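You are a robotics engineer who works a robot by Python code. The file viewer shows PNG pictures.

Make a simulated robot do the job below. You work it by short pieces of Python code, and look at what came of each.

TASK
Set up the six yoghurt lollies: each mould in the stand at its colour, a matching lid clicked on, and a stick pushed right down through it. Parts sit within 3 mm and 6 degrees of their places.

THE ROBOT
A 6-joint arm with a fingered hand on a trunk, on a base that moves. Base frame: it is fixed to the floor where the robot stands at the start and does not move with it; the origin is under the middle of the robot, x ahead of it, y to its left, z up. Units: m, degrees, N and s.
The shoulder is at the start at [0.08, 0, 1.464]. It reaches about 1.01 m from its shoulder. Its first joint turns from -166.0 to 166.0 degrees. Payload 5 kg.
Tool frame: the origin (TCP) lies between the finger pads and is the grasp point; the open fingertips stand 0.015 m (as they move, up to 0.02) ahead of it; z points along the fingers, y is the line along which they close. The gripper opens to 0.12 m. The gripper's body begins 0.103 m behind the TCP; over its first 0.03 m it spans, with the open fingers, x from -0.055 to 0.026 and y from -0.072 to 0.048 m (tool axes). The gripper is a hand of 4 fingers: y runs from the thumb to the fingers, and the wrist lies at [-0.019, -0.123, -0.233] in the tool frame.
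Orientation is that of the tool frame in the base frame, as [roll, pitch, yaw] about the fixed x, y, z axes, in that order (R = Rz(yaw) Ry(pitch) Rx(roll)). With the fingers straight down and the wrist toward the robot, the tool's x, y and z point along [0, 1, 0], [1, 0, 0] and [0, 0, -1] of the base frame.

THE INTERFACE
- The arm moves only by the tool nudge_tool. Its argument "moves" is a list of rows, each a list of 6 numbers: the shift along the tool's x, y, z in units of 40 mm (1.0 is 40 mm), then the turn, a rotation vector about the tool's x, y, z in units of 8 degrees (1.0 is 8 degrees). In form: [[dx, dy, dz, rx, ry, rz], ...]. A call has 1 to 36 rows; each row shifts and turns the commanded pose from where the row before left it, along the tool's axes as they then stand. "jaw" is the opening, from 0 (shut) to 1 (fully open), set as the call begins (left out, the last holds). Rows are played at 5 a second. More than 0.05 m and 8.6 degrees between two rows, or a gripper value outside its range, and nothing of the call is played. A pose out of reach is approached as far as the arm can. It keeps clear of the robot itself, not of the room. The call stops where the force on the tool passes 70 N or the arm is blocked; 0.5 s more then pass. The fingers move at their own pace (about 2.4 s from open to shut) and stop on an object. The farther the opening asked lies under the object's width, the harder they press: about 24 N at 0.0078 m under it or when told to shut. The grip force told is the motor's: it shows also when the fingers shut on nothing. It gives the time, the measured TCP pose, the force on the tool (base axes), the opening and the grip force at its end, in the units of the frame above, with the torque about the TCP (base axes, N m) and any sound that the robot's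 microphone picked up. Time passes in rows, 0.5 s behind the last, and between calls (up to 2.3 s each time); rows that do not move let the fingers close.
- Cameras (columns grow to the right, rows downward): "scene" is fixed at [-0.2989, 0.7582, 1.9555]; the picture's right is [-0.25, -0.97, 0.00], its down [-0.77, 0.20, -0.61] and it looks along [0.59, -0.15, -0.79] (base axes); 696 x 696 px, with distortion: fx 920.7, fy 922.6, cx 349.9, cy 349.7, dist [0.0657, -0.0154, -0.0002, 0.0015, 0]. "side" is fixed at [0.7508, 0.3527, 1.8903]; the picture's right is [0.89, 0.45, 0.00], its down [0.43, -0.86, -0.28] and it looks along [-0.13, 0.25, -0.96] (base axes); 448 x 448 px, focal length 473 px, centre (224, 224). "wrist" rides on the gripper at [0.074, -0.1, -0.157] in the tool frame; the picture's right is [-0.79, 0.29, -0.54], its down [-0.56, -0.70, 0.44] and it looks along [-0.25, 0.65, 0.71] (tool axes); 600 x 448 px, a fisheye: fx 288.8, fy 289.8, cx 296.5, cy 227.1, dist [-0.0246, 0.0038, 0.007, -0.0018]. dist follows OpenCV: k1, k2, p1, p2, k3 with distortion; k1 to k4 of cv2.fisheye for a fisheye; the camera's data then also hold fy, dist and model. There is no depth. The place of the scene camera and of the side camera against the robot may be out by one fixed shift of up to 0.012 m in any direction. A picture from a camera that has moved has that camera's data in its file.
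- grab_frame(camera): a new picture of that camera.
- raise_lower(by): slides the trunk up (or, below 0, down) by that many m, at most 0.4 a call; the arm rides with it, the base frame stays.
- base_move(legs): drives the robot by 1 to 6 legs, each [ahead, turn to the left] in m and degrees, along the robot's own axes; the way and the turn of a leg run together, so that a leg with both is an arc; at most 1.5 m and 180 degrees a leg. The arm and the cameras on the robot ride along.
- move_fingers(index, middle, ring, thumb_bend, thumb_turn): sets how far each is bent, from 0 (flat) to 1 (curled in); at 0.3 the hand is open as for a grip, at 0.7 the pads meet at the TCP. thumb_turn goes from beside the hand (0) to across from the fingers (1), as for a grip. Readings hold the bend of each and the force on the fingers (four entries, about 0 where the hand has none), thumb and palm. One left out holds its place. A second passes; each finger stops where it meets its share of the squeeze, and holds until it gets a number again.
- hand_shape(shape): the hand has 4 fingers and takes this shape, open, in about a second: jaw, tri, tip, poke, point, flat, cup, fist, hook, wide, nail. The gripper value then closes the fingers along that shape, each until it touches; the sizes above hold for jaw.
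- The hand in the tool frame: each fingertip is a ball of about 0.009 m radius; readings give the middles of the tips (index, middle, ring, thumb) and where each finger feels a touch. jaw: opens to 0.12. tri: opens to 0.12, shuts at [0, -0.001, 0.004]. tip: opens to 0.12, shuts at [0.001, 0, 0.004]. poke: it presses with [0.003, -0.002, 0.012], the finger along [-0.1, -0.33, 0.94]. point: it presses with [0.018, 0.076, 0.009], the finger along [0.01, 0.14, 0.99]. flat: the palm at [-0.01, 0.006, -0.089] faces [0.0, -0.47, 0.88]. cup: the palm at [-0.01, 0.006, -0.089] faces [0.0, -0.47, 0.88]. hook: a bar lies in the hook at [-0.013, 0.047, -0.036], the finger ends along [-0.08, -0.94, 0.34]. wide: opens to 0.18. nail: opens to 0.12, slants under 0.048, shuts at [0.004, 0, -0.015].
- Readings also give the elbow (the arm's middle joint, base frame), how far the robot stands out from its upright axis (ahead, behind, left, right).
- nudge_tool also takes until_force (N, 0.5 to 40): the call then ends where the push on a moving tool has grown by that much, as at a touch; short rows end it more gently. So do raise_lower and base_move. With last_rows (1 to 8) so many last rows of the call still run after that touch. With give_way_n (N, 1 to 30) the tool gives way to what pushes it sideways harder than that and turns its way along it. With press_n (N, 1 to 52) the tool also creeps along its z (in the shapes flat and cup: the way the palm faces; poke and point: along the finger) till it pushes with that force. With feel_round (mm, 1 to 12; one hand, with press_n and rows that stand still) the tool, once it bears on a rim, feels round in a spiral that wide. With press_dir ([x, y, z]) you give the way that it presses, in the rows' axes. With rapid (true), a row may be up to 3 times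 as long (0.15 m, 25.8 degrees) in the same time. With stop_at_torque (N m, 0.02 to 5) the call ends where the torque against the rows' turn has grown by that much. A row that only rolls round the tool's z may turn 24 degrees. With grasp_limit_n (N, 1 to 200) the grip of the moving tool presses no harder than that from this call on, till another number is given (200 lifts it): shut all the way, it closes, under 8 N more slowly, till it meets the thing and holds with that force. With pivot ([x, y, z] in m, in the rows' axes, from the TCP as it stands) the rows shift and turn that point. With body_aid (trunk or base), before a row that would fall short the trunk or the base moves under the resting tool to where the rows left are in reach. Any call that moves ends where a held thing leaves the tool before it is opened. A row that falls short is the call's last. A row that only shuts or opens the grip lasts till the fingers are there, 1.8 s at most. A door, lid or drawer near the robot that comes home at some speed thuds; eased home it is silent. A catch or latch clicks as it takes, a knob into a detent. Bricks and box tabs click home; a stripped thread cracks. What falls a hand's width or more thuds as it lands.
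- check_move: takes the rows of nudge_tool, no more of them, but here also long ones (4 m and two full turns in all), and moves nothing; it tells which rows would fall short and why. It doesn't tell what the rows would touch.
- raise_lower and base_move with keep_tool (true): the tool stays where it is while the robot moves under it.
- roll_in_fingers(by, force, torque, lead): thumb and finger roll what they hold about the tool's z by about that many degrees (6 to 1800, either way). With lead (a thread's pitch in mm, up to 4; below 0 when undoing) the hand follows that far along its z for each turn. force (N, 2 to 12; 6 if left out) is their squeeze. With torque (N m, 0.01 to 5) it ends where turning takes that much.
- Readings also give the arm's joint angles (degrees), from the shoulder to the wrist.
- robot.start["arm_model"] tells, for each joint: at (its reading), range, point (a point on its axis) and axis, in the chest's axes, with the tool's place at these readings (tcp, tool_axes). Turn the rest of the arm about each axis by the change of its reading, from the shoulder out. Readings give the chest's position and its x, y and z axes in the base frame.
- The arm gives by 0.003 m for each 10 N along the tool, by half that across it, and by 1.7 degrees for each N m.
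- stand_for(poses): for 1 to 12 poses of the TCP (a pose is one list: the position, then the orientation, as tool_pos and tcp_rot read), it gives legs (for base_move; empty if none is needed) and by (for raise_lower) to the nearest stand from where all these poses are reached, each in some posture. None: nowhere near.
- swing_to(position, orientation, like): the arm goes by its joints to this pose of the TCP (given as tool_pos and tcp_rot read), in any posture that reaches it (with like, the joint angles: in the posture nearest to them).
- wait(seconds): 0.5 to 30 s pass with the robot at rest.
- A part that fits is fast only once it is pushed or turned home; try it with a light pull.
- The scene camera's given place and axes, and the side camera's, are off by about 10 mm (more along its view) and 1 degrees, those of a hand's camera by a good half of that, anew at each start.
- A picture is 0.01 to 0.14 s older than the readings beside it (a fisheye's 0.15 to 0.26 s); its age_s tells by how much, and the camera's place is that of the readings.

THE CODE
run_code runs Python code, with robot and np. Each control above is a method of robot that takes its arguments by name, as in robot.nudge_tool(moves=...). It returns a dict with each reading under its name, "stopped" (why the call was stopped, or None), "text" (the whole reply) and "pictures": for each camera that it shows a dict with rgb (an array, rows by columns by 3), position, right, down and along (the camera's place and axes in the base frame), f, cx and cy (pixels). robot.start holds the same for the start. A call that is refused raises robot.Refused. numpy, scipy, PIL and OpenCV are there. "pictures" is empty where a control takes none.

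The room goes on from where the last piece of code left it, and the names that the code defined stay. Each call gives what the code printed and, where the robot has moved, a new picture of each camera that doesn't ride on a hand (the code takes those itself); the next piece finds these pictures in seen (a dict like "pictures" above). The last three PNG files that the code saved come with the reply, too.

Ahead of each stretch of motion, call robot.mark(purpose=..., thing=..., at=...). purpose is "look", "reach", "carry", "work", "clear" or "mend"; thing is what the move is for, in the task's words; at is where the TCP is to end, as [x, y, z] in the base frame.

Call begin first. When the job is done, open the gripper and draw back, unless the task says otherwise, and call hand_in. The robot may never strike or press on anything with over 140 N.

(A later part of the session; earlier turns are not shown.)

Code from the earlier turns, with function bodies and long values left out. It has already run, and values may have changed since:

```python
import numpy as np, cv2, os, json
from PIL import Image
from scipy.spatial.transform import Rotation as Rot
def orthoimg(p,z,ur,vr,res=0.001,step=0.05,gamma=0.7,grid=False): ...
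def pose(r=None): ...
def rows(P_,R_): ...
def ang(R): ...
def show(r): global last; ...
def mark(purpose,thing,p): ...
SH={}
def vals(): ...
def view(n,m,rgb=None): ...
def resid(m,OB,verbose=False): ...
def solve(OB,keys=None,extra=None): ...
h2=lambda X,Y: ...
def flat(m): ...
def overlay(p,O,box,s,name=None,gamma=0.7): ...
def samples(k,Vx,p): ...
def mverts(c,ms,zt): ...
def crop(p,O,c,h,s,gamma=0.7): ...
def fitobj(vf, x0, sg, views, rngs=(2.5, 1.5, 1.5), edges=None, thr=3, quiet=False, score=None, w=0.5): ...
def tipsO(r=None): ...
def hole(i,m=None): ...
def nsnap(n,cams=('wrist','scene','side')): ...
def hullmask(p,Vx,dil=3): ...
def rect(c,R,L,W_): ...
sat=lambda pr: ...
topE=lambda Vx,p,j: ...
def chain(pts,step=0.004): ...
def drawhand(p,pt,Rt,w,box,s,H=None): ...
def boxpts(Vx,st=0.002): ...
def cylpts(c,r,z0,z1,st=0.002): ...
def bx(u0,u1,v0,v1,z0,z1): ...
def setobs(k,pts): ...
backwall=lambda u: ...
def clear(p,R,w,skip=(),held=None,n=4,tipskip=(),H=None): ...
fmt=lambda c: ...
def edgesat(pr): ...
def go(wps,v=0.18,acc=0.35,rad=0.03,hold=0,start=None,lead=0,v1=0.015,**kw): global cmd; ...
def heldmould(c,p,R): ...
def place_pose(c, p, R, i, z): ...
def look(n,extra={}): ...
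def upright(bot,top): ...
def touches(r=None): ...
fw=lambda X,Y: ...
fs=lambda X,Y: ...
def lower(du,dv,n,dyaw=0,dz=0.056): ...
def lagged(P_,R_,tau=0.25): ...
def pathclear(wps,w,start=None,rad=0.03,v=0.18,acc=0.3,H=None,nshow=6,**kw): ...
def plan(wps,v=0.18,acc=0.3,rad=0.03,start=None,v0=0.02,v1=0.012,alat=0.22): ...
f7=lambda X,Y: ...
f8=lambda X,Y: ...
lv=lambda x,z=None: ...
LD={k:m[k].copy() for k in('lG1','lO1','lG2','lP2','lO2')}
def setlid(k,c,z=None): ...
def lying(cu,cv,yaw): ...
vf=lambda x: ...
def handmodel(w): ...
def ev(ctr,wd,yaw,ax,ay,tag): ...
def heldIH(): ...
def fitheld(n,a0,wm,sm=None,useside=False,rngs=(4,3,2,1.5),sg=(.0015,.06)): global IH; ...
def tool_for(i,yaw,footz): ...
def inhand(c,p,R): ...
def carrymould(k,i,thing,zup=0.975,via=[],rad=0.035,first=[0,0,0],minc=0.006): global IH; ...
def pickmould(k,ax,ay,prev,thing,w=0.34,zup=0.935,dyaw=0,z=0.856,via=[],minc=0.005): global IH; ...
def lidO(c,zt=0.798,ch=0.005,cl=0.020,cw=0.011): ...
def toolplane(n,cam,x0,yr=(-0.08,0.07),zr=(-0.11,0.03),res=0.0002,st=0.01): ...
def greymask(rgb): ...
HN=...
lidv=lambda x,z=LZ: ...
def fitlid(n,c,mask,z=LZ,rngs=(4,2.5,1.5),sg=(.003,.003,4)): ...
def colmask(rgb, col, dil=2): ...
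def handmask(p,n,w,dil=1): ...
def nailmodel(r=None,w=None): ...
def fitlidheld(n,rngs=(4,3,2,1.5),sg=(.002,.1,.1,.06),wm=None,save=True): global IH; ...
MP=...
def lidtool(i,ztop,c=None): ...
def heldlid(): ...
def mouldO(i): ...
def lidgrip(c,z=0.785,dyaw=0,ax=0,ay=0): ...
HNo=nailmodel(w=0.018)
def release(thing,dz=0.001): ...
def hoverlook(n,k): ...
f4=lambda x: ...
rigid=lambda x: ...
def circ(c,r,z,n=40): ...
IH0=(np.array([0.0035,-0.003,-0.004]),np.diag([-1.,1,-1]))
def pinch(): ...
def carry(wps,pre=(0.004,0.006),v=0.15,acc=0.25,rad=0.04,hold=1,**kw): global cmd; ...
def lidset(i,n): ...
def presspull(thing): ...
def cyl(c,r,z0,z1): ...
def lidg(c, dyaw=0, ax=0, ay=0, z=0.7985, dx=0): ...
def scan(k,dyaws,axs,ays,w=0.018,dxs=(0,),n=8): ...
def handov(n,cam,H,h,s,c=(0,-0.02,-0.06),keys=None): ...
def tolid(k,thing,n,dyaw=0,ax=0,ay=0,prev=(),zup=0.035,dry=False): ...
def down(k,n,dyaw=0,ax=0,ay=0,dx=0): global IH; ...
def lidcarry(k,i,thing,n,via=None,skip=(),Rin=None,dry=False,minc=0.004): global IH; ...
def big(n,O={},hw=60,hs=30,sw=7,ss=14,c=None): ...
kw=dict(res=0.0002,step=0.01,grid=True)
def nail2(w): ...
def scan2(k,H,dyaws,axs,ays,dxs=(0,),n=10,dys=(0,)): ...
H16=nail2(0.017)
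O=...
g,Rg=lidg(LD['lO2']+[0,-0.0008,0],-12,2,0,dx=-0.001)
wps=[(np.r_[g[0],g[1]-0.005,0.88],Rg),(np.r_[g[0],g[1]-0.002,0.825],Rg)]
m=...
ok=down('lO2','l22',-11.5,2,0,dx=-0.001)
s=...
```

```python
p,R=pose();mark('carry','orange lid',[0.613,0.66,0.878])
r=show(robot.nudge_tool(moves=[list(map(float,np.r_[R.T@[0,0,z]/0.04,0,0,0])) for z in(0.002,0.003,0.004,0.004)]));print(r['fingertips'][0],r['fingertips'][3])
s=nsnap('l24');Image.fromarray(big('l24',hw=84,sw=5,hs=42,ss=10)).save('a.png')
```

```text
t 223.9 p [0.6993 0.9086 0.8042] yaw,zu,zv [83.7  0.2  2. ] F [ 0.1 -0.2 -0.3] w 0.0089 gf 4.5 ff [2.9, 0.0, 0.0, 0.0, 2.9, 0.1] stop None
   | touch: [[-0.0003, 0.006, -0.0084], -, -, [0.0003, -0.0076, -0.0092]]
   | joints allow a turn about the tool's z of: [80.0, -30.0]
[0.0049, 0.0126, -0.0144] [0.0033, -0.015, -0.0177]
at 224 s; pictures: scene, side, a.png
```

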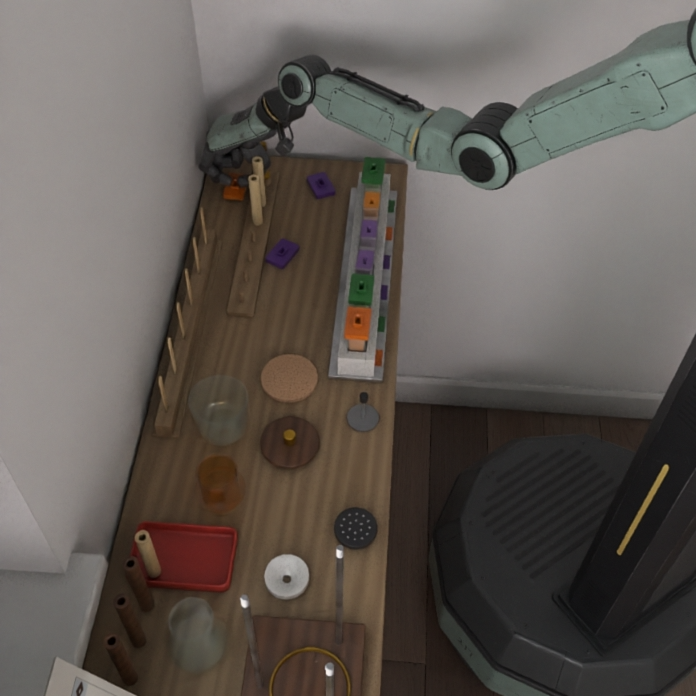

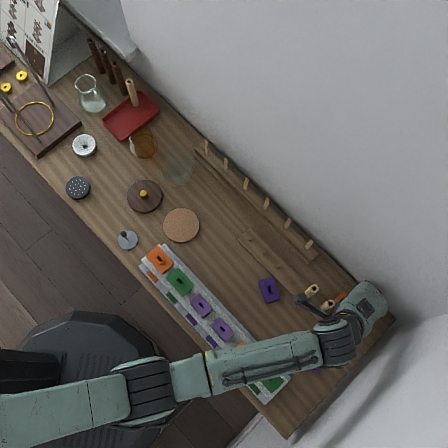

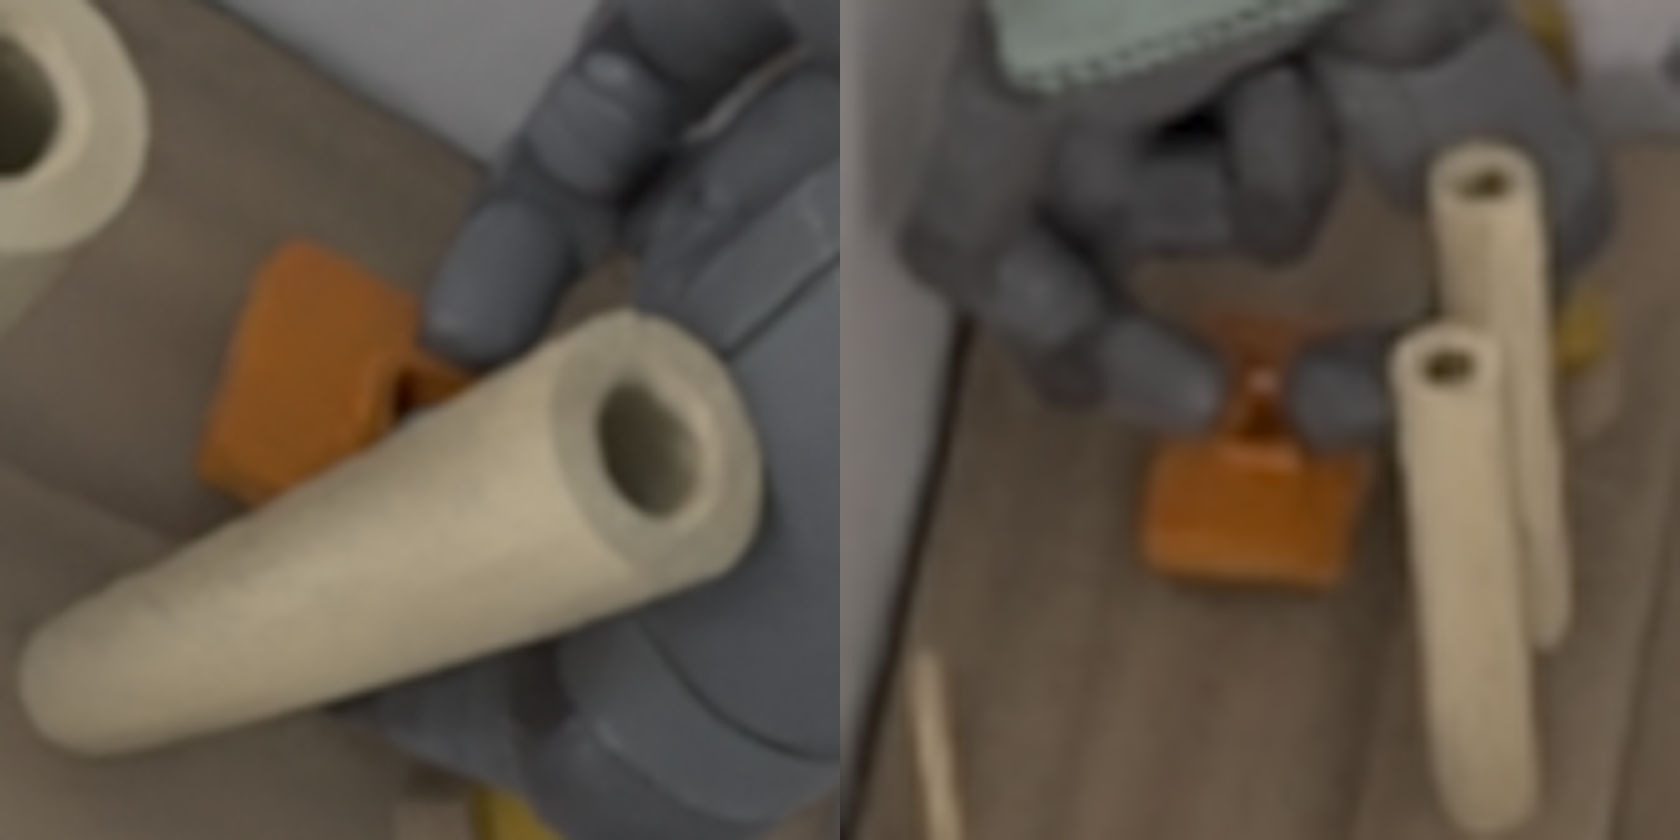

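```python
def carry(wps,pre=(0.004,0.006),v=0.15,acc=0.25,rad=0.04,hold=1,v0=0.035,**kw):
    global cmd
    p,R=pose();Pp=[p]+[p+[0,0,z] for z in np.cumsum(pre)]
    P_,R_=plan(wps,v,acc,rad,(Pp[-1],R),v0=v0,v1=0.015)
    P_=np.vstack([Pp[:-1],P_]);R_=np.concatenate([[R]*len(pre),R_]);m_=rows(P_,R_)+[[0]*6]*hold;assert len(m_)<=36,len(m_)
    r=show(robot.nudge_tool(moves=m_,**kw));p,R=pose();cmd=(P_[-1],R_[-1])
    print('   rows',len(m_),'err mm',((p-P_[-1])*1000).round(1),'q',r['joint angles']);return r
IH=(np.array([0.0045,-0.001,-0.004]),Rot.from_rotvec(np.radians([0,-3,-3])).as_matrix()@IH0[1])
p,R=pose();pt,Rt=lidtool(4,0.899)
wps=[(np.r_[p[:2],0.94],R),(np.array([pt[0],pt[1],0.928]),Rt),(pt,Rt)]
Hc=nail2(0.009)
cl=pathclear(wps,0.007,H=Hc,held=heldlid(),rad=0.03,skip=('lO2',),v=0.15,nshow=8)
if cl>0.0035:
    r=carry(wps,pre=(0.006,0.01,0.014,0.016,0.017,0.017,0.017),v0=0.085,rad=0.03)
    nsnap('l25');fitlidheld('l25');print(r['fingertips'][0],r['fingertips'][3])
```

```text
rows 19 path clearance: thumb/gold 4 thumb/tube2 5 index/backwall 9 held/mO2 11 held/board 13 held/lG2 16 held/mG2 22 held/mP1 22
t 228.6 p [0.6148 0.6586 0.8939] yaw,zu,zv [87.  -3.1  0.1] F [-0.2  0.3 -0.3] w 0.0084 gf 4.8 ff [3.9, 0.1, 0.1, 0.0, 3.9, 0.0] stop None
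   | touch: [[-0.001, 0.0063, -0.0069], -, -, [-0.0005, -0.0082, -0.0068]]
   | joints allow a turn about the tool's z of: [90.0, -50.0]
   rows 23 err mm [-0.4  1.  -0.9] q [-10.2, 5.0, 0.0, 119.1, 23.5, -94.0, -27.9]
  fit [-0.0014 -0.0016  0.0004 -0.018  -0.1372  0.0127] sd [0.0002 0.0002 0.0003 0.0203 0.0144 0.0086] n 67 med 0.23
top centre [0.6113 0.6546 0.8985] normal [-0.136 -0.01   0.991] yaw -0.8 in tool [ 0.0031 -0.0026 -0.0036] [ -0.8 -10.9  -2.2]
[0.0048, 0.012, -0.0149] [0.0024, -0.0156, -0.0174]
at 229 s; pictures: scene, side, a.png
```

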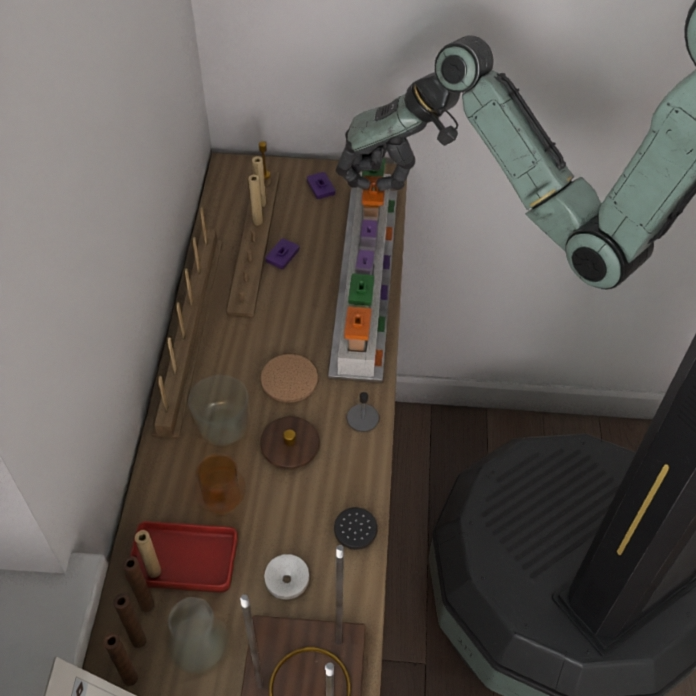

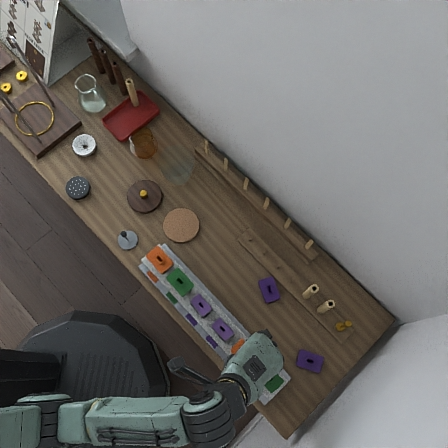

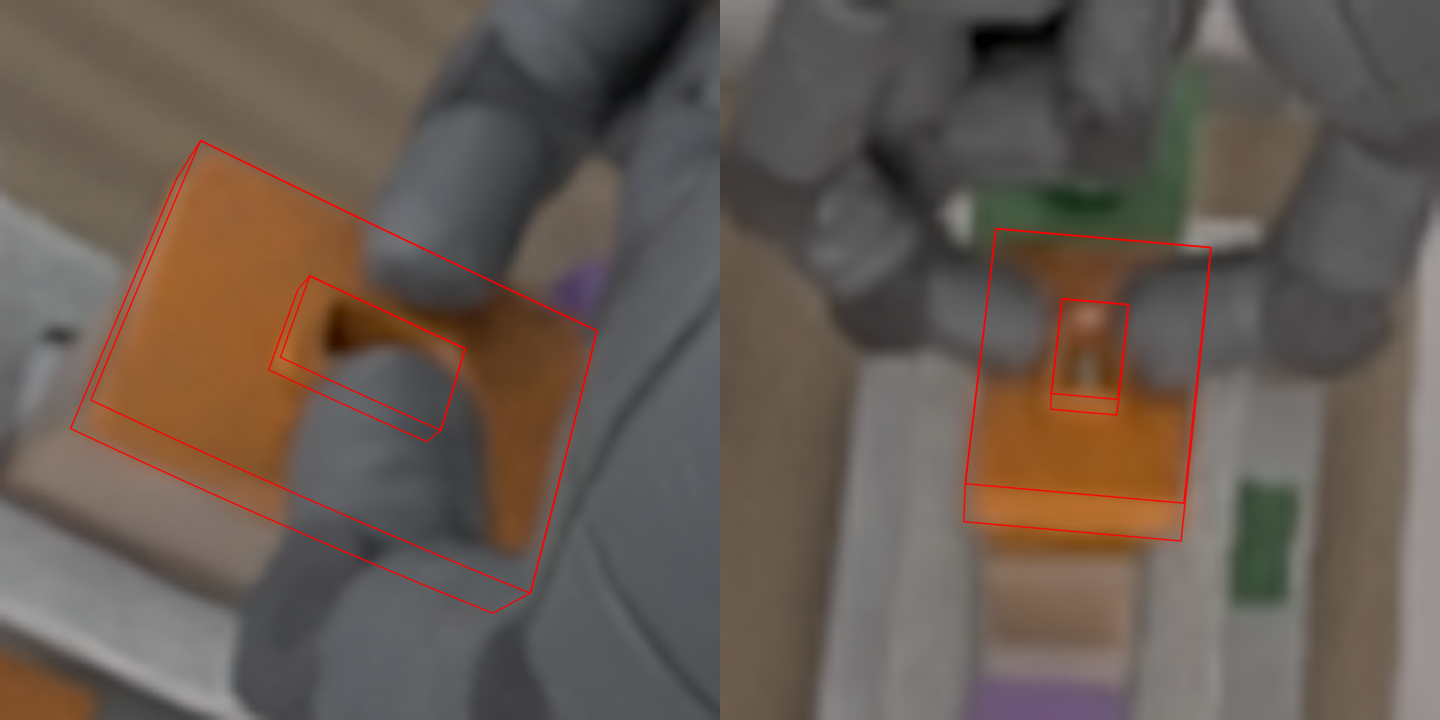

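```python
def lidset(i,n):
    p1,R1=lidtool(i,0.8925);r=go([(p1,R1),(p1-[0,0,0.016],R1)],v=0.016,rad=0.001,until_force=2)
    nsnap(n);fitlidheld(n);return r
r=lidset(4,'l26')
if 'snap' in r['text']:
    r=presspull('orange lid');nsnap('l27');fitlidheld('l27');setlid('lO2',MP[4],0.882)
```

```text
t 232.5 p [0.612  0.6601 0.8785] yaw,zu,zv [ 87.6 -10.4  -0.5] F [-1.4 -0.2 -0.8] w 0.0085 gf 5.0 ff [3.6, 0.0, 0.0, 0.0, 3.7, 0.0] stop stopped in row 17: the force on the tool changed by as much as was asked; the commanded pose now lies on the row's line, as far along as the tool got
   | touch: [[-0.0016, 0.0054, -0.0061], -, -, [-0.0013, -0.0085, -0.0068]]
   | joints allow a turn about the tool's z of: [90.0, -50.0]
   | heard: snap
   | stopped in row 17: the force on the tool changed by as much as was asked; the commanded pose now lies on the row's line, as far along as the tool got
   rows 17 err mm [-1.3  0.9  6.2] deg [-0.08 -0.46  0.26] q [-7.5, 6.7, 0.0, 113.2, 29.4, -95.0, -27.4]
  fit [-0.0005  0.     -0.0014  0.0757 -0.0377  0.0049] sd [0.0002 0.0002 0.0003 0.0162 0.0122 0.008 ] n 64 med 0.19
top centre [0.6102 0.6571 0.8835] normal [-0.043  0.076  0.996] yaw 0.4 in tool [ 0.0026 -0.0026 -0.005 ] [  3.6 -13.   -2.4]
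t 233.5 p [0.6121 0.6603 0.8757] yaw,zu,zv [ 87.7 -10.7  -0.4] F [-0.7 -0.2  7.1] w 0.0097 gf 4.3 ff [6.1, 0.1, 0.0, 0.1, 7.9, 0.0] stop None
   | mean force: [0.08, 0.33, 4.74]
   | touch: [[-0.0002, 0.0048, -0.0083], -, -, [-0.0006, -0.0089, -0.0087]]
   | joints allow a turn about the tool's z of: [90.0, -50.0]
t 234.7 p [0.6125 0.6604 0.8794] yaw,zu,zv [ 87.6 -10.8  -0.4] F [ 0.1 -0.3 -1.9] w 0.0083 gf 5.3 ff [3.5, 0.0, 0.1, 0.0, 3.6, 0.0] stop None
   | mean force: [-0.06, 0.15, -1.11]
   | touch: [[-0.0002, 0.0054, -0.0081], -, -, [-0.0003, -0.0091, -0.0083]]
   | joints allow a turn about the tool's z of: [90.0, -50.0]
  fit [-0.0005  0.0007  0.0013 -0.0236  0.0164 -0.0184] sd [0.0002 0.0002 0.0003 0.0179 0.0125 0.0079] n 65 med 0.24
top centre [0.6116 0.6575 0.884 ] normal [-0.022  0.048  0.999] yaw 1.0 in tool [ 0.0021 -0.0019 -0.0037] [  2.1 -12.1  -3.3]
at 235 s; pictures: scene, side, a.png
```

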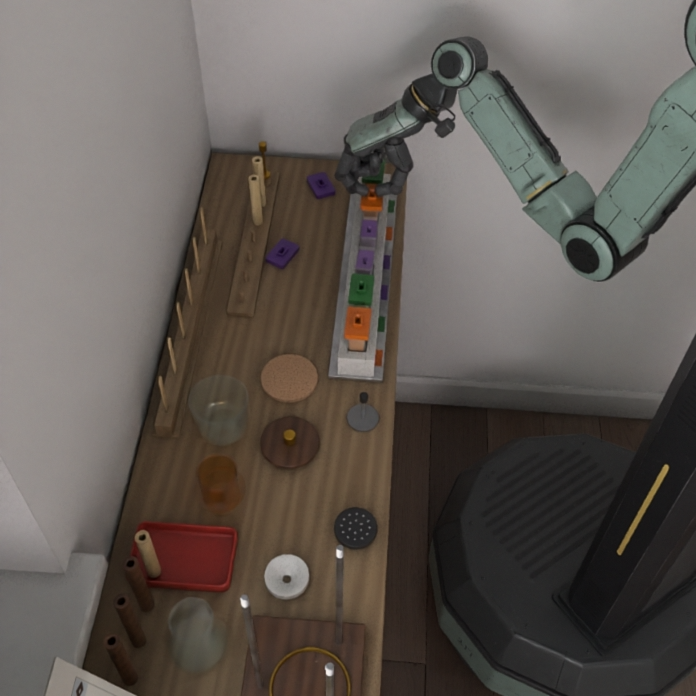

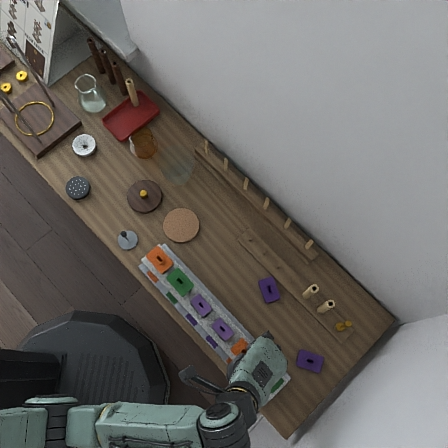

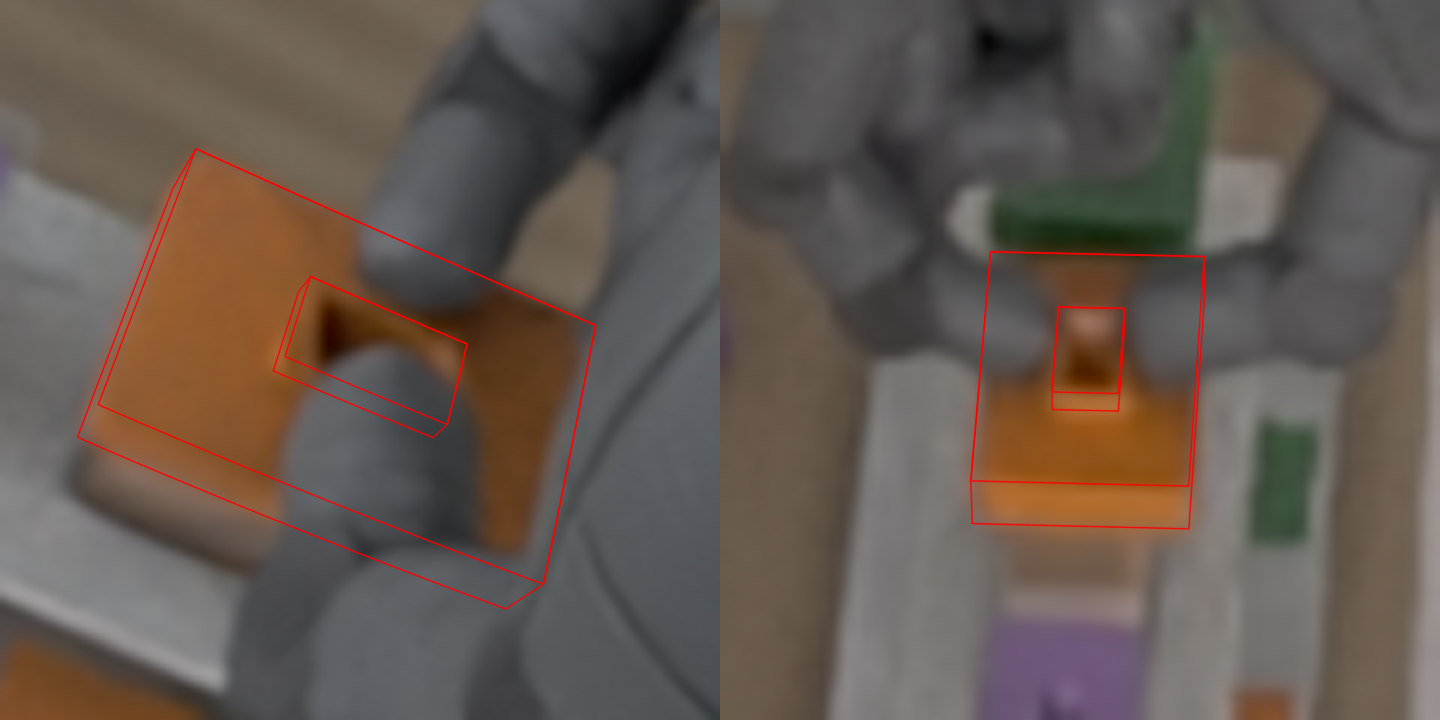

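```python
for dy,ay in((0,0),(-8,8),(-10,10),(-10,12),(-6,15),(-10,15),(0,18)):
    p,R=lidg(LD['lP2'],dy,0,ay);print(dy,ay,fmt(clear(p,R,0,skip=('lP2',),H=HNo,n=6)))
print(nailmodel(w=0.018)['wrist'].round(3))
for dy,ax in((0,0),(5,0),(8,0),(8,2),(-8,2)):
    p,R=lidg(LD['lP1'],dy,ax,0);print(dy,ax,fmt(clear(p,R,0,skip=('lP1',),H=HNo,n=6)))
```

```text
0 0 wrist/endwall -41 thumb/table 10 index/table 14 palm/endwall 19 thumb/stand 20 ttip/stand 20
-8 8 wrist/endwall 2 thumb/table 10 index/table 14 thumb/stand 15 ttip/stand 15 thumb/lG2 26
-10 10 thumb/table 10 thumb/stand 12 wrist/endwall 13 ttip/stand 14 index/table 14 thumb/lG2 24
-10 12 thumb/table 10 thumb/stand 11 index/table 14 ttip/stand 14 wrist/endwall 21 thumb/lG2 22
-6 15 thumb/table 10 thumb/stand 12 index/table 14 ttip/stand 16 thumb/lG2 21 wrist/endwall 23
-10 15 thumb/stand 9 thumb/table 10 index/table 14 ttip/stand 14 thumb/lG2 20 thumb/mG2 25
0 18 thumb/table 10 index/table 13 thumb/stand 14 ttip/stand 19 wrist/endwall 20 thumb/lG2 22
[[-0.019 -0.062 -0.155  0.034]
 [-0.019 -0.071 -0.167  0.038]
 [-0.019 -0.081 -0.178  0.041]
 [-0.019 -0.09  -0.19   0.045]
 [-0.019 -0.09  -0.19   0.045]
 [-0.019 -0.098 -0.201  0.049]
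 [-0.019 -0.106 -0.212  0.054]
 [-0.019 -0.115 -0.222  0.058]
 [-0.019 -0.123 -0.233  0.062]]
0 0 index/pegs 2 itip/board 6 itip/pegs 7 index/board 8 thumb/table 10 index/table 14
5 0 index/pegs 3 itip/board 6 index/board 8 itip/pegs 8 thumb/table 10 index/table 14
8 0 index/pegs 5 itip/board 6 index/board 8 itip/pegs 9 thumb/table 10 mid/pegs 13
8 2 index/pegs 6 itip/board 7 thumb/table 9 index/board 9 itip/pegs 9 mid/pegs 15
-8 2 index/pegs 3 itip/pegs 7 itip/board 7 thumb/table 9 index/board 9 index/table 16
at 235 s; pictures: none, as the robot has not moved
```

```python
r=release('orange lid',0.002)
if max(r['finger forces'])<0.5: c=tolid('lP2','purple lid','l28',-10,0,12,prev=('lO2','mO2'),zup=0.04)
```

```text
t 235.6 p [0.6118 0.6596 0.8764] yaw,zu,zv [ 87.6 -10.8  -0.4] F [ 0.8  0.7 -0.5] w 0.0146 gf 0.0 ff [0.0, 0.0, 0.1, 0.0, 0.0, 0.0] stop None
   | joints allow a turn about the tool's z of: [90.0, -50.0]
rows 15 path clearance: ring/lG2 17 wrist/endwall 21 ring/mG2 24 thumb/stand 25 itip/lP2 36 index/gold 45
at grasp thumb/table 10 thumb/stand 11 index/table 14 ttip/stand 14 wrist/endwall 21 thumb/lG2 22 thumb/mG2 27
t 239.1 p [0.7293 0.7586 0.8363] yaw,zu,zv [107.6  11.7   3.7] F [-0.5 -0.2 -0.9] w 0.0195 gf 0.1 ff [0.0, 0.0, 0.1, 0.0, 0.1, 0.0] stop None
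   | joints allow a turn about the tool's z of: [210.0, -110.0]
   rows 16 err mm [-0.7  0.2 -0.3] deg [-0.04 -0.3  -0.2 ] q [-8.9, 20.7, 0.0, 86.9, 25.9, -78.6, -61.5]
  fit [ 0.7242  0.7556 28.3317] sd [0.0001 0.0001 0.3241] n 71 med 0.22
at 239 s; pictures: scene, side, a.png
```

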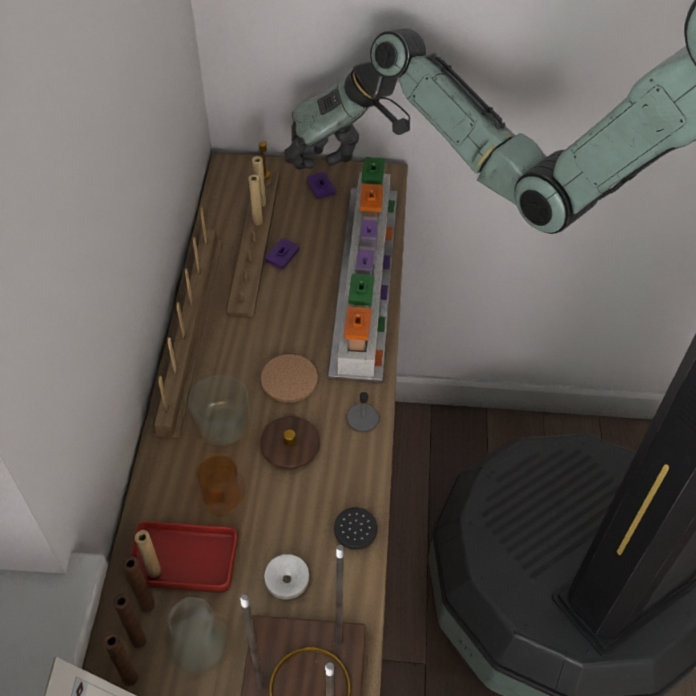

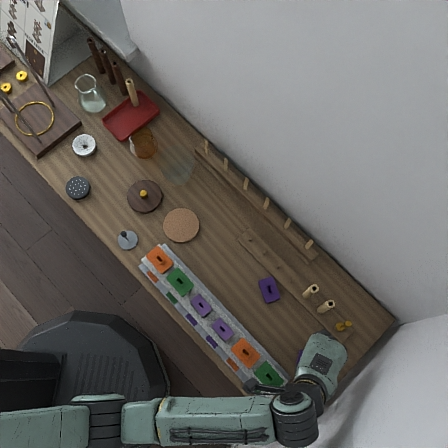

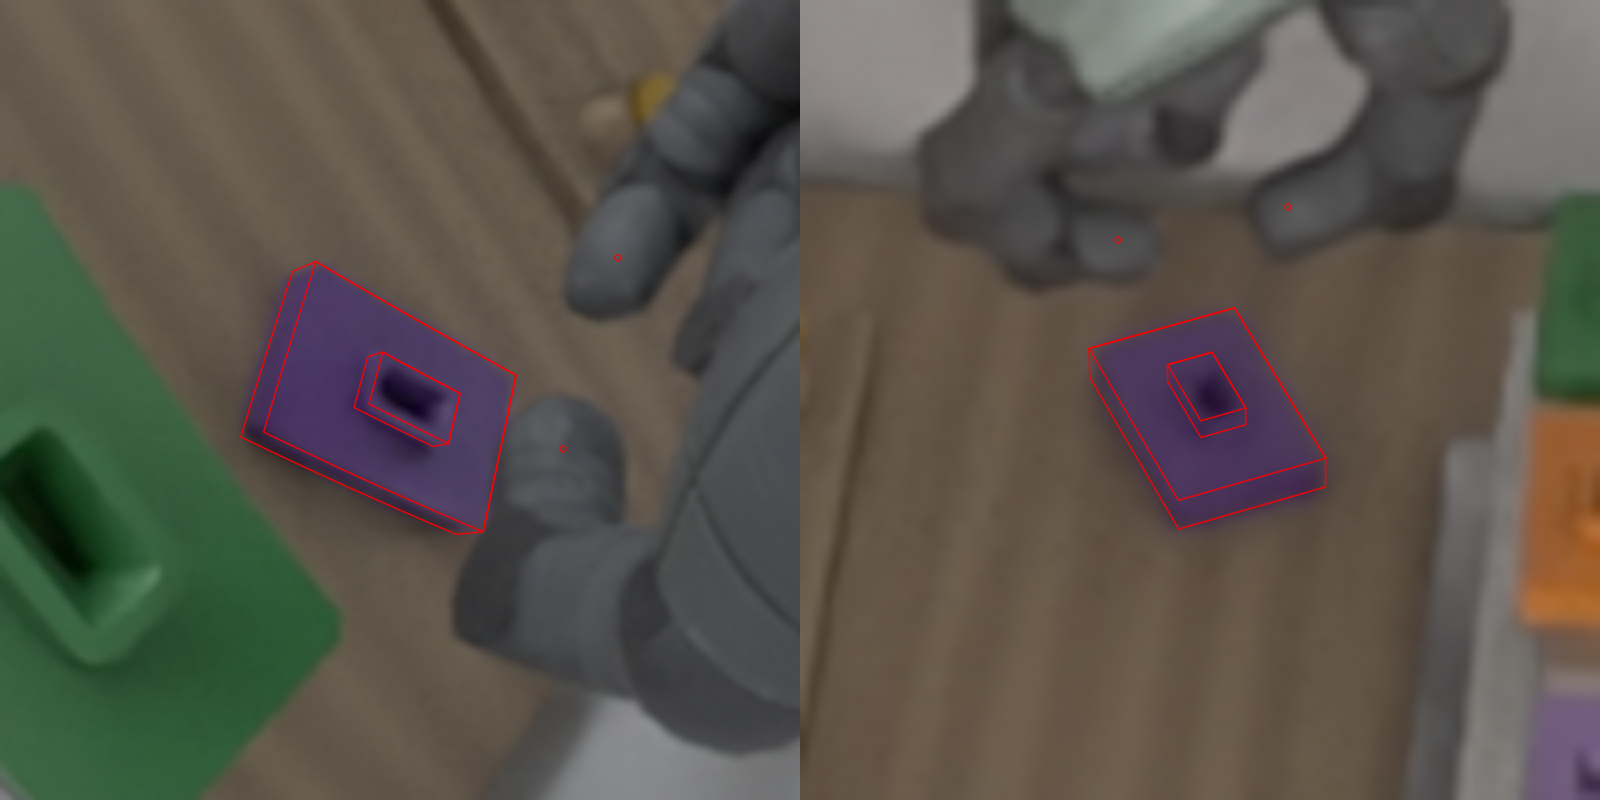

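```python
def pinch():
    p,R=pose();dn=[float(a) for a in R.T@[0,0,-1.]]
    show(robot.nudge_tool(moves=[[0]*6]*2,press_n=3,press_dir=dn))
    r=show(robot.nudge_tool(moves=[[0]*6]*4,jaw=0,grasp_limit_n=5,press_n=3,press_dir=dn));print(r['fingertips'][0],r['fingertips'][3]);return r
LD['lP2']=np.array([0.7242,0.7554,28.0])
g,Rg=lidg(LD['lP2'],-10.5,0,12);print(fmt(clear(g,Rg,0,skip=('lP2',),H={'cam':HNo['cam']},n=3)))
ok=down('lP2','l29',-10.5,0,12)
if ok:
    r=pinch();s=nsnap('l30');Image.fromarray(big('l30',hw=84,sw=5,hs=42,ss=10)).save('a.png')
```

```text
cam/lG2 42 cam/lO2 45 cam/endwall 106
t 242.0 p [0.7309 0.7596 0.7954] yaw,zu,zv [107.6  11.1   3.7] F [0.2 0.8 1.1] w 0.0192 gf 0.1 ff [0.9, 0.0, 0.0, 0.0, 0.1, 0.1] stop stopped in row 12: the force on the tool changed by as much as was asked; the commanded pose now lies on the row's line, as far along as the tool got
   | touch: [[0.0085, 0.0131, -0.0067], -, -, -]
   | joints allow a turn about the tool's z of: [180.0, -80.0]
   | stopped in row 12: the force on the tool changed by as much as was asked; the commanded pose now lies on the row's line, as far along as the tool got
   rows 12 err mm [0.7 0.8 9.8] deg [-0.22  0.3  -0.1 ] q [-8.7, 20.3, 0.0, 80.5, 27.0, -72.8, -64.5]
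touch offset [0.7 0.8 0.8] [0.0041, 0.0179, -0.0148] [0.0026, -0.0201, -0.0171]
t 242.8 p [0.7309 0.7596 0.7956] yaw,zu,zv [107.7  11.1   3.9] F [-0.3  0.3  4.3] w 0.0191 gf 0.1 ff [3.6, 0.0, 0.1, 0.1, 0.0, 0.0] stop None
   | mean force: [0.21, 0.74, 2.56]
   | touch: [[0.0083, 0.0135, -0.0051], -, -, -]
   | joints allow a turn about the tool's z of: [180.0, -80.0]
t 244.5 p [0.7312 0.7587 0.796 ] yaw,zu,zv [107.7  11.1   3.8] F [-0.5 -0.7  4.6] w 0.0085 gf 4.9 ff [5.8, 0.0, 0.0, 0.0, 5.3, 0.0] stop None
   | mean force: [-0.45, -0.41, 3.28]
   | touch: [[0.0025, 0.0047, -0.0064], -, -, [0.0055, -0.0104, -0.0095]]
   | joints allow a turn about the tool's z of: [180.0, -80.0]
[0.0048, 0.0113, -0.0155] [0.0025, -0.0168, -0.0172]
at 245 s; pictures: scene, side, b.png, a.png
```

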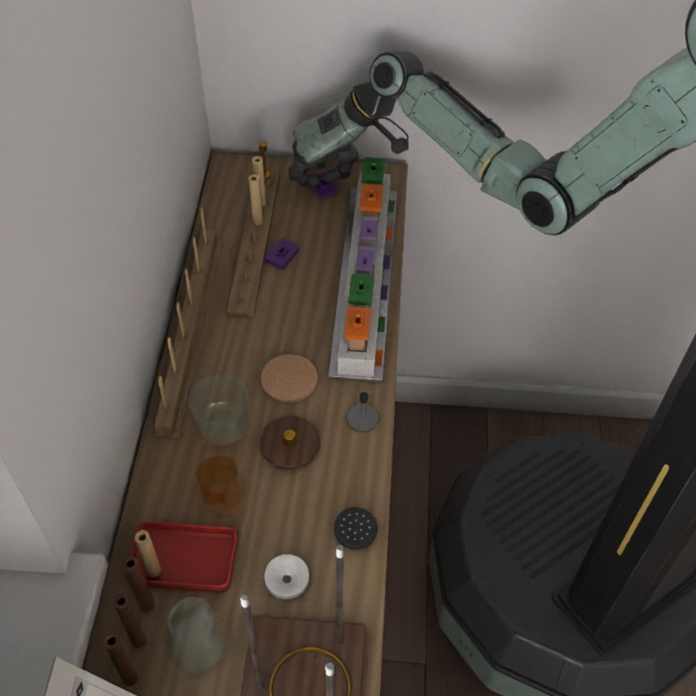

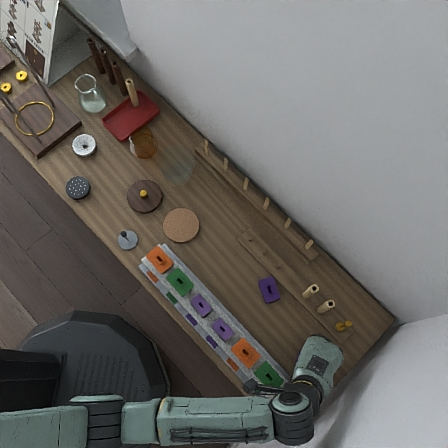

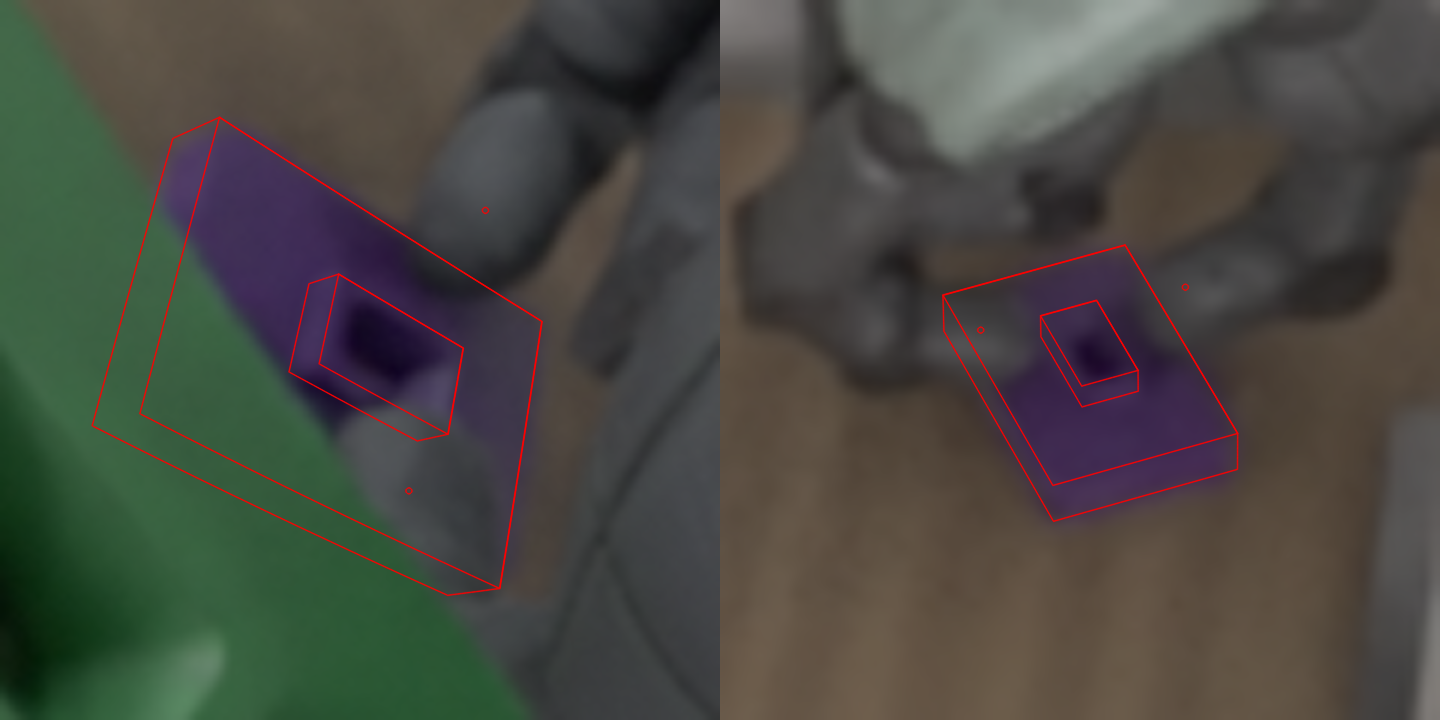

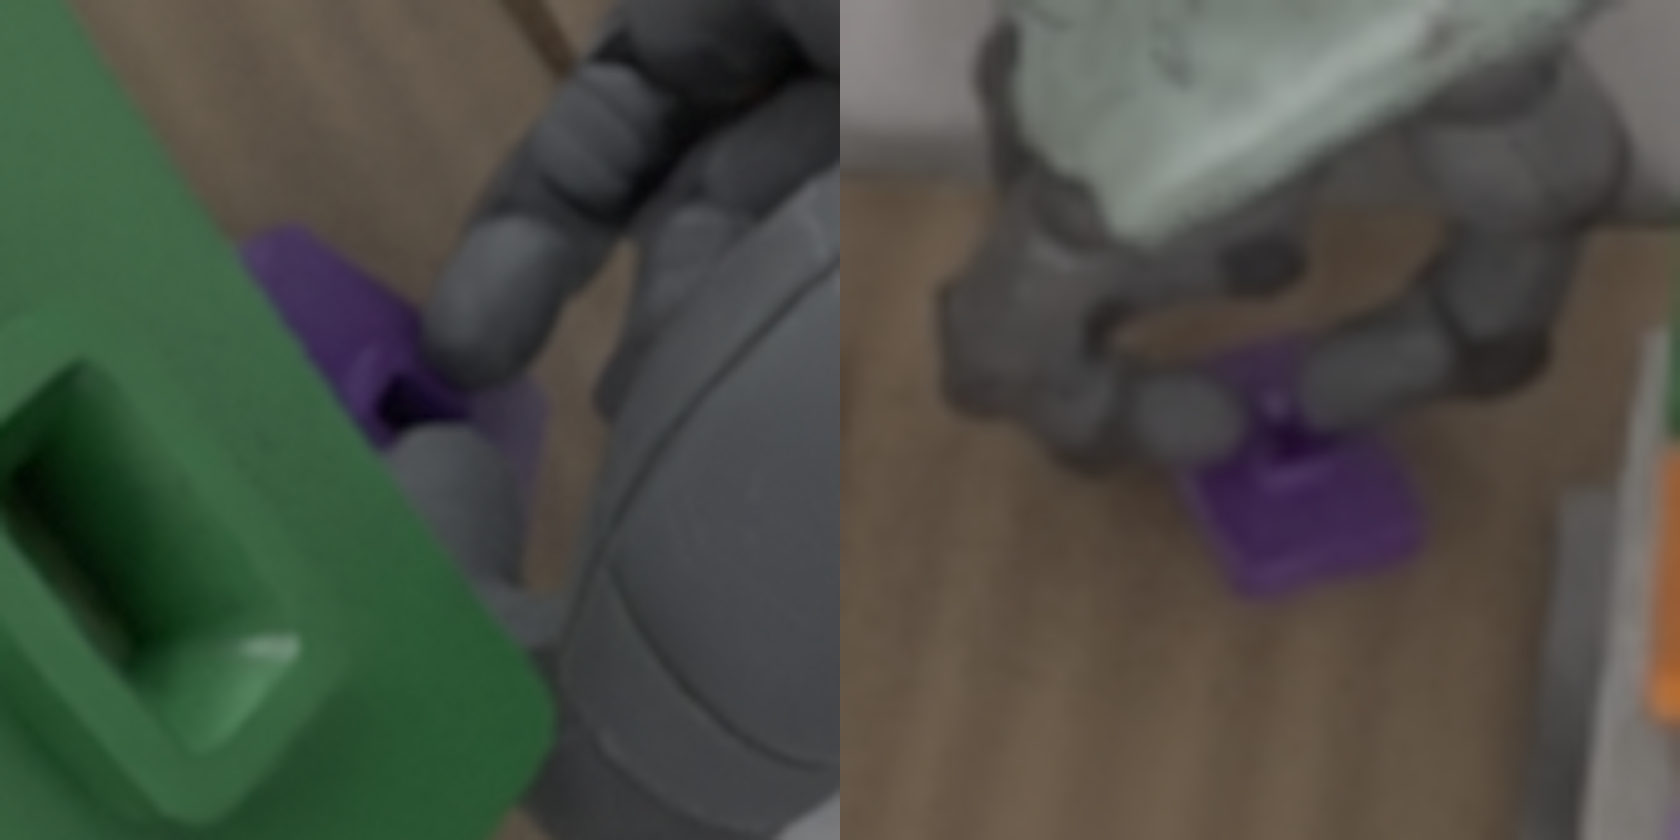

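```python
IH=(np.array([0.0035,-0.0025,-0.004]),Rot.from_rotvec(np.radians([0,7,-3])).as_matrix()@IH0[1])
p,R=pose();print(ang(lidtool(3,0.9)[1]))
r=lidcarry('lP2',3,'purple lid','l31',via=[(p+[0,0,0.04],R),(np.array([p[0]-0.008,p[1]+0.003,0.93]),R)])
```

```text
[87.   7.  -0.2]
rows 16 path clearance: held/mP1 11 thumb/table 11 thumb/stand 13 held/lO2 16 wrist/endwall 18 held/mO2 21 held/mP2 22 thumb/lG2 24
at place ttip/mP1 6 itip/mP1 6 index/mP1 21 thumb/mP1 21 mid/mP1 29 itip/lO2 34
t 248.7 p [0.5464 0.6598 0.8934] yaw,zu,zv [87.2  7.1 -0.2] F [-0.9  0.1  0.2] w 0.0049 gf 3.5 ff [3.3, 0.1, 0.1, 0.0, 3.2, 0.0] stop None
   | touch: [[-0.0014, 0.0042, -0.0081], -, -, [-0.0016, -0.01, -0.0053]]
   | joints allow a turn about the tool's z of: [90.0, -60.0]
   rows 19 err mm [-1.   0.8 -2.1] q [-25.7, -2.3, 0.0, 127.6, 7.5, -88.3, -21.7]
  fit [ 0.     -0.0005  0.0037 -0.0334  0.0263 -0.0169] sd [0.0002 0.0002 0.0004 0.0179 0.0079 0.0082] n 73 med 0.18
top centre [0.5425 0.6568 0.8929] normal [ 0.024 -0.031  0.999] yaw 1.5 in tool [ 0.0035 -0.003  -0.0003] [-1.9  8.5 -4.1]
[0.005, 0.0111, -0.0135] [0.0025, -0.016, -0.0162]
at 249 s; pictures: scene, side, a.png
```

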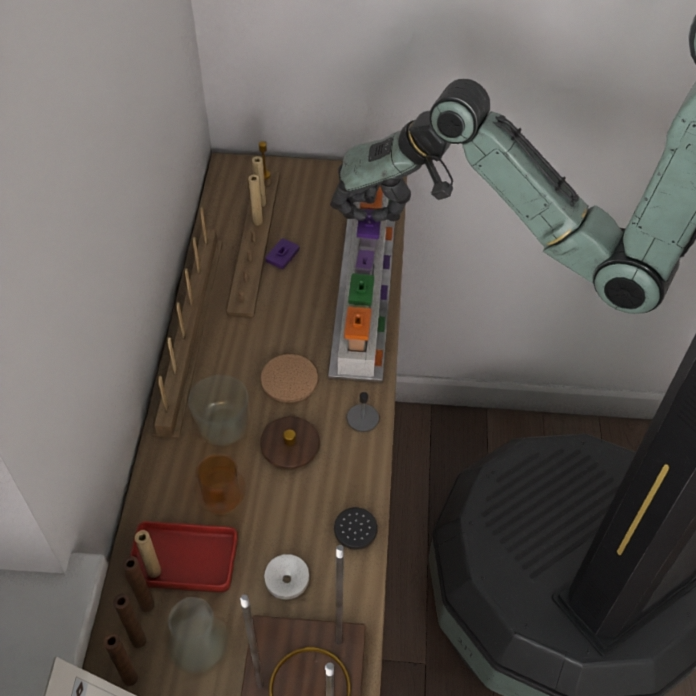

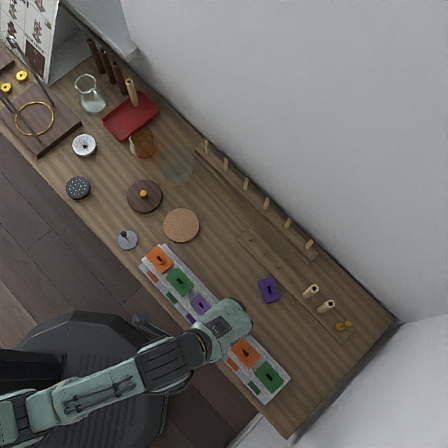

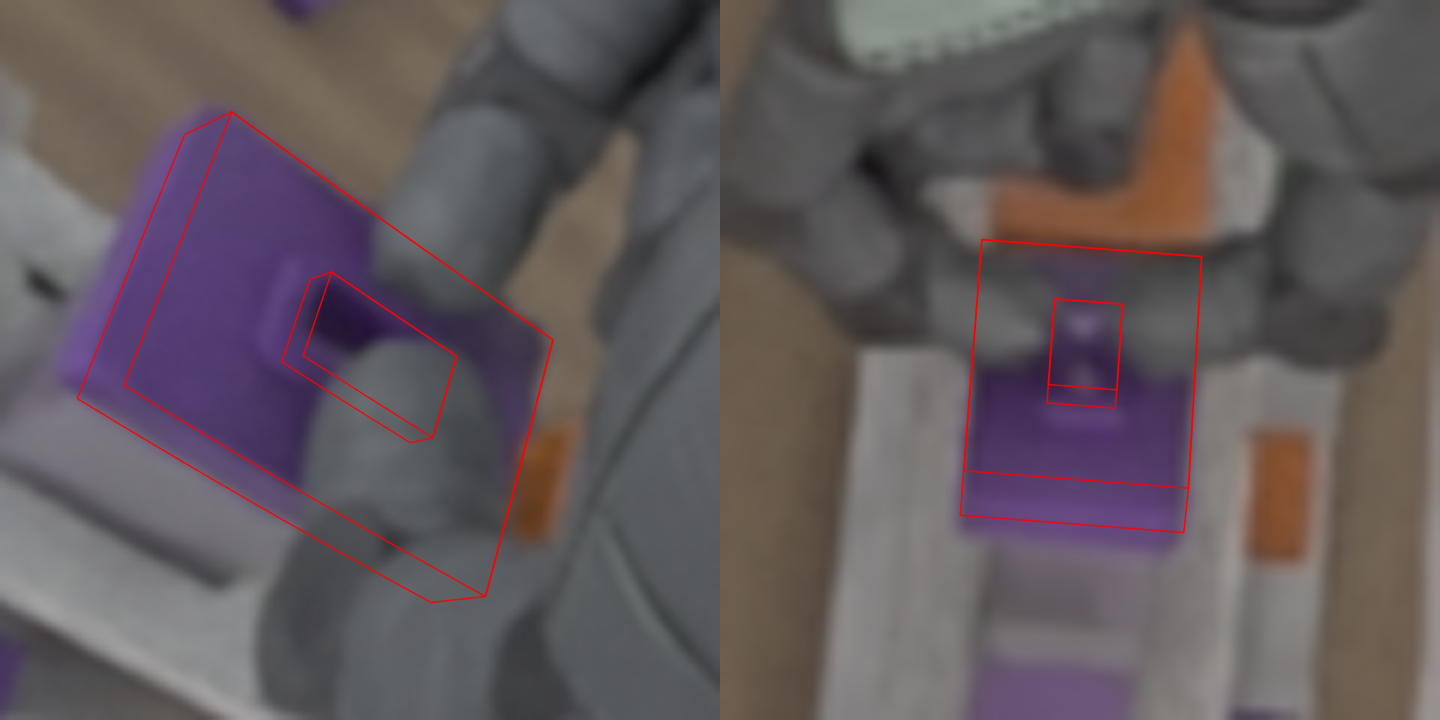

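```python
nsnap('l32')
IH=(np.array([0.0065,-0.003,0.0005]),IH[1]);fitlidheld('l32',rngs=(2,1.5,1.5))
m=vals();ps1=view('scene',m,SH['l32']['scene']['rgb']);ps0=view('scene',m,SH['l30']['scene']['rgb']);pd0=view('side',m,SH['l20']['side']['rgb']);pd0=view('side',m,SH['l6']['side']['rgb'])
ur=(0.495,0.595);vr=(0.625,0.69);z=pose()[0][2]+0.0005
Image.fromarray(np.vstack([np.hstack([orthoimg(ps1,z,ur,vr,**kw),orthoimg(view('l32',m),z,ur,vr,**kw)]),np.hstack([orthoimg(ps0,0.8705,ur,vr,**kw),orthoimg(pd0,0.8705,ur,vr,**kw)])])).resize((1500,975)).save('b.png')
```

```text
fit [-0.      0.0001  0.     -0.005   0.0125  0.0257] sd [0.0002 0.0002 0.0005 0.0211 0.01   0.0085] n 67 med 0.23
top centre [0.5397 0.657  0.8917] normal [ 0.035 -0.04   0.999] yaw 0.1 in tool [ 0.0065 -0.0029  0.0005] [-2.3  9.1 -2.6]
at 249 s; pictures: a.png, b.png
```

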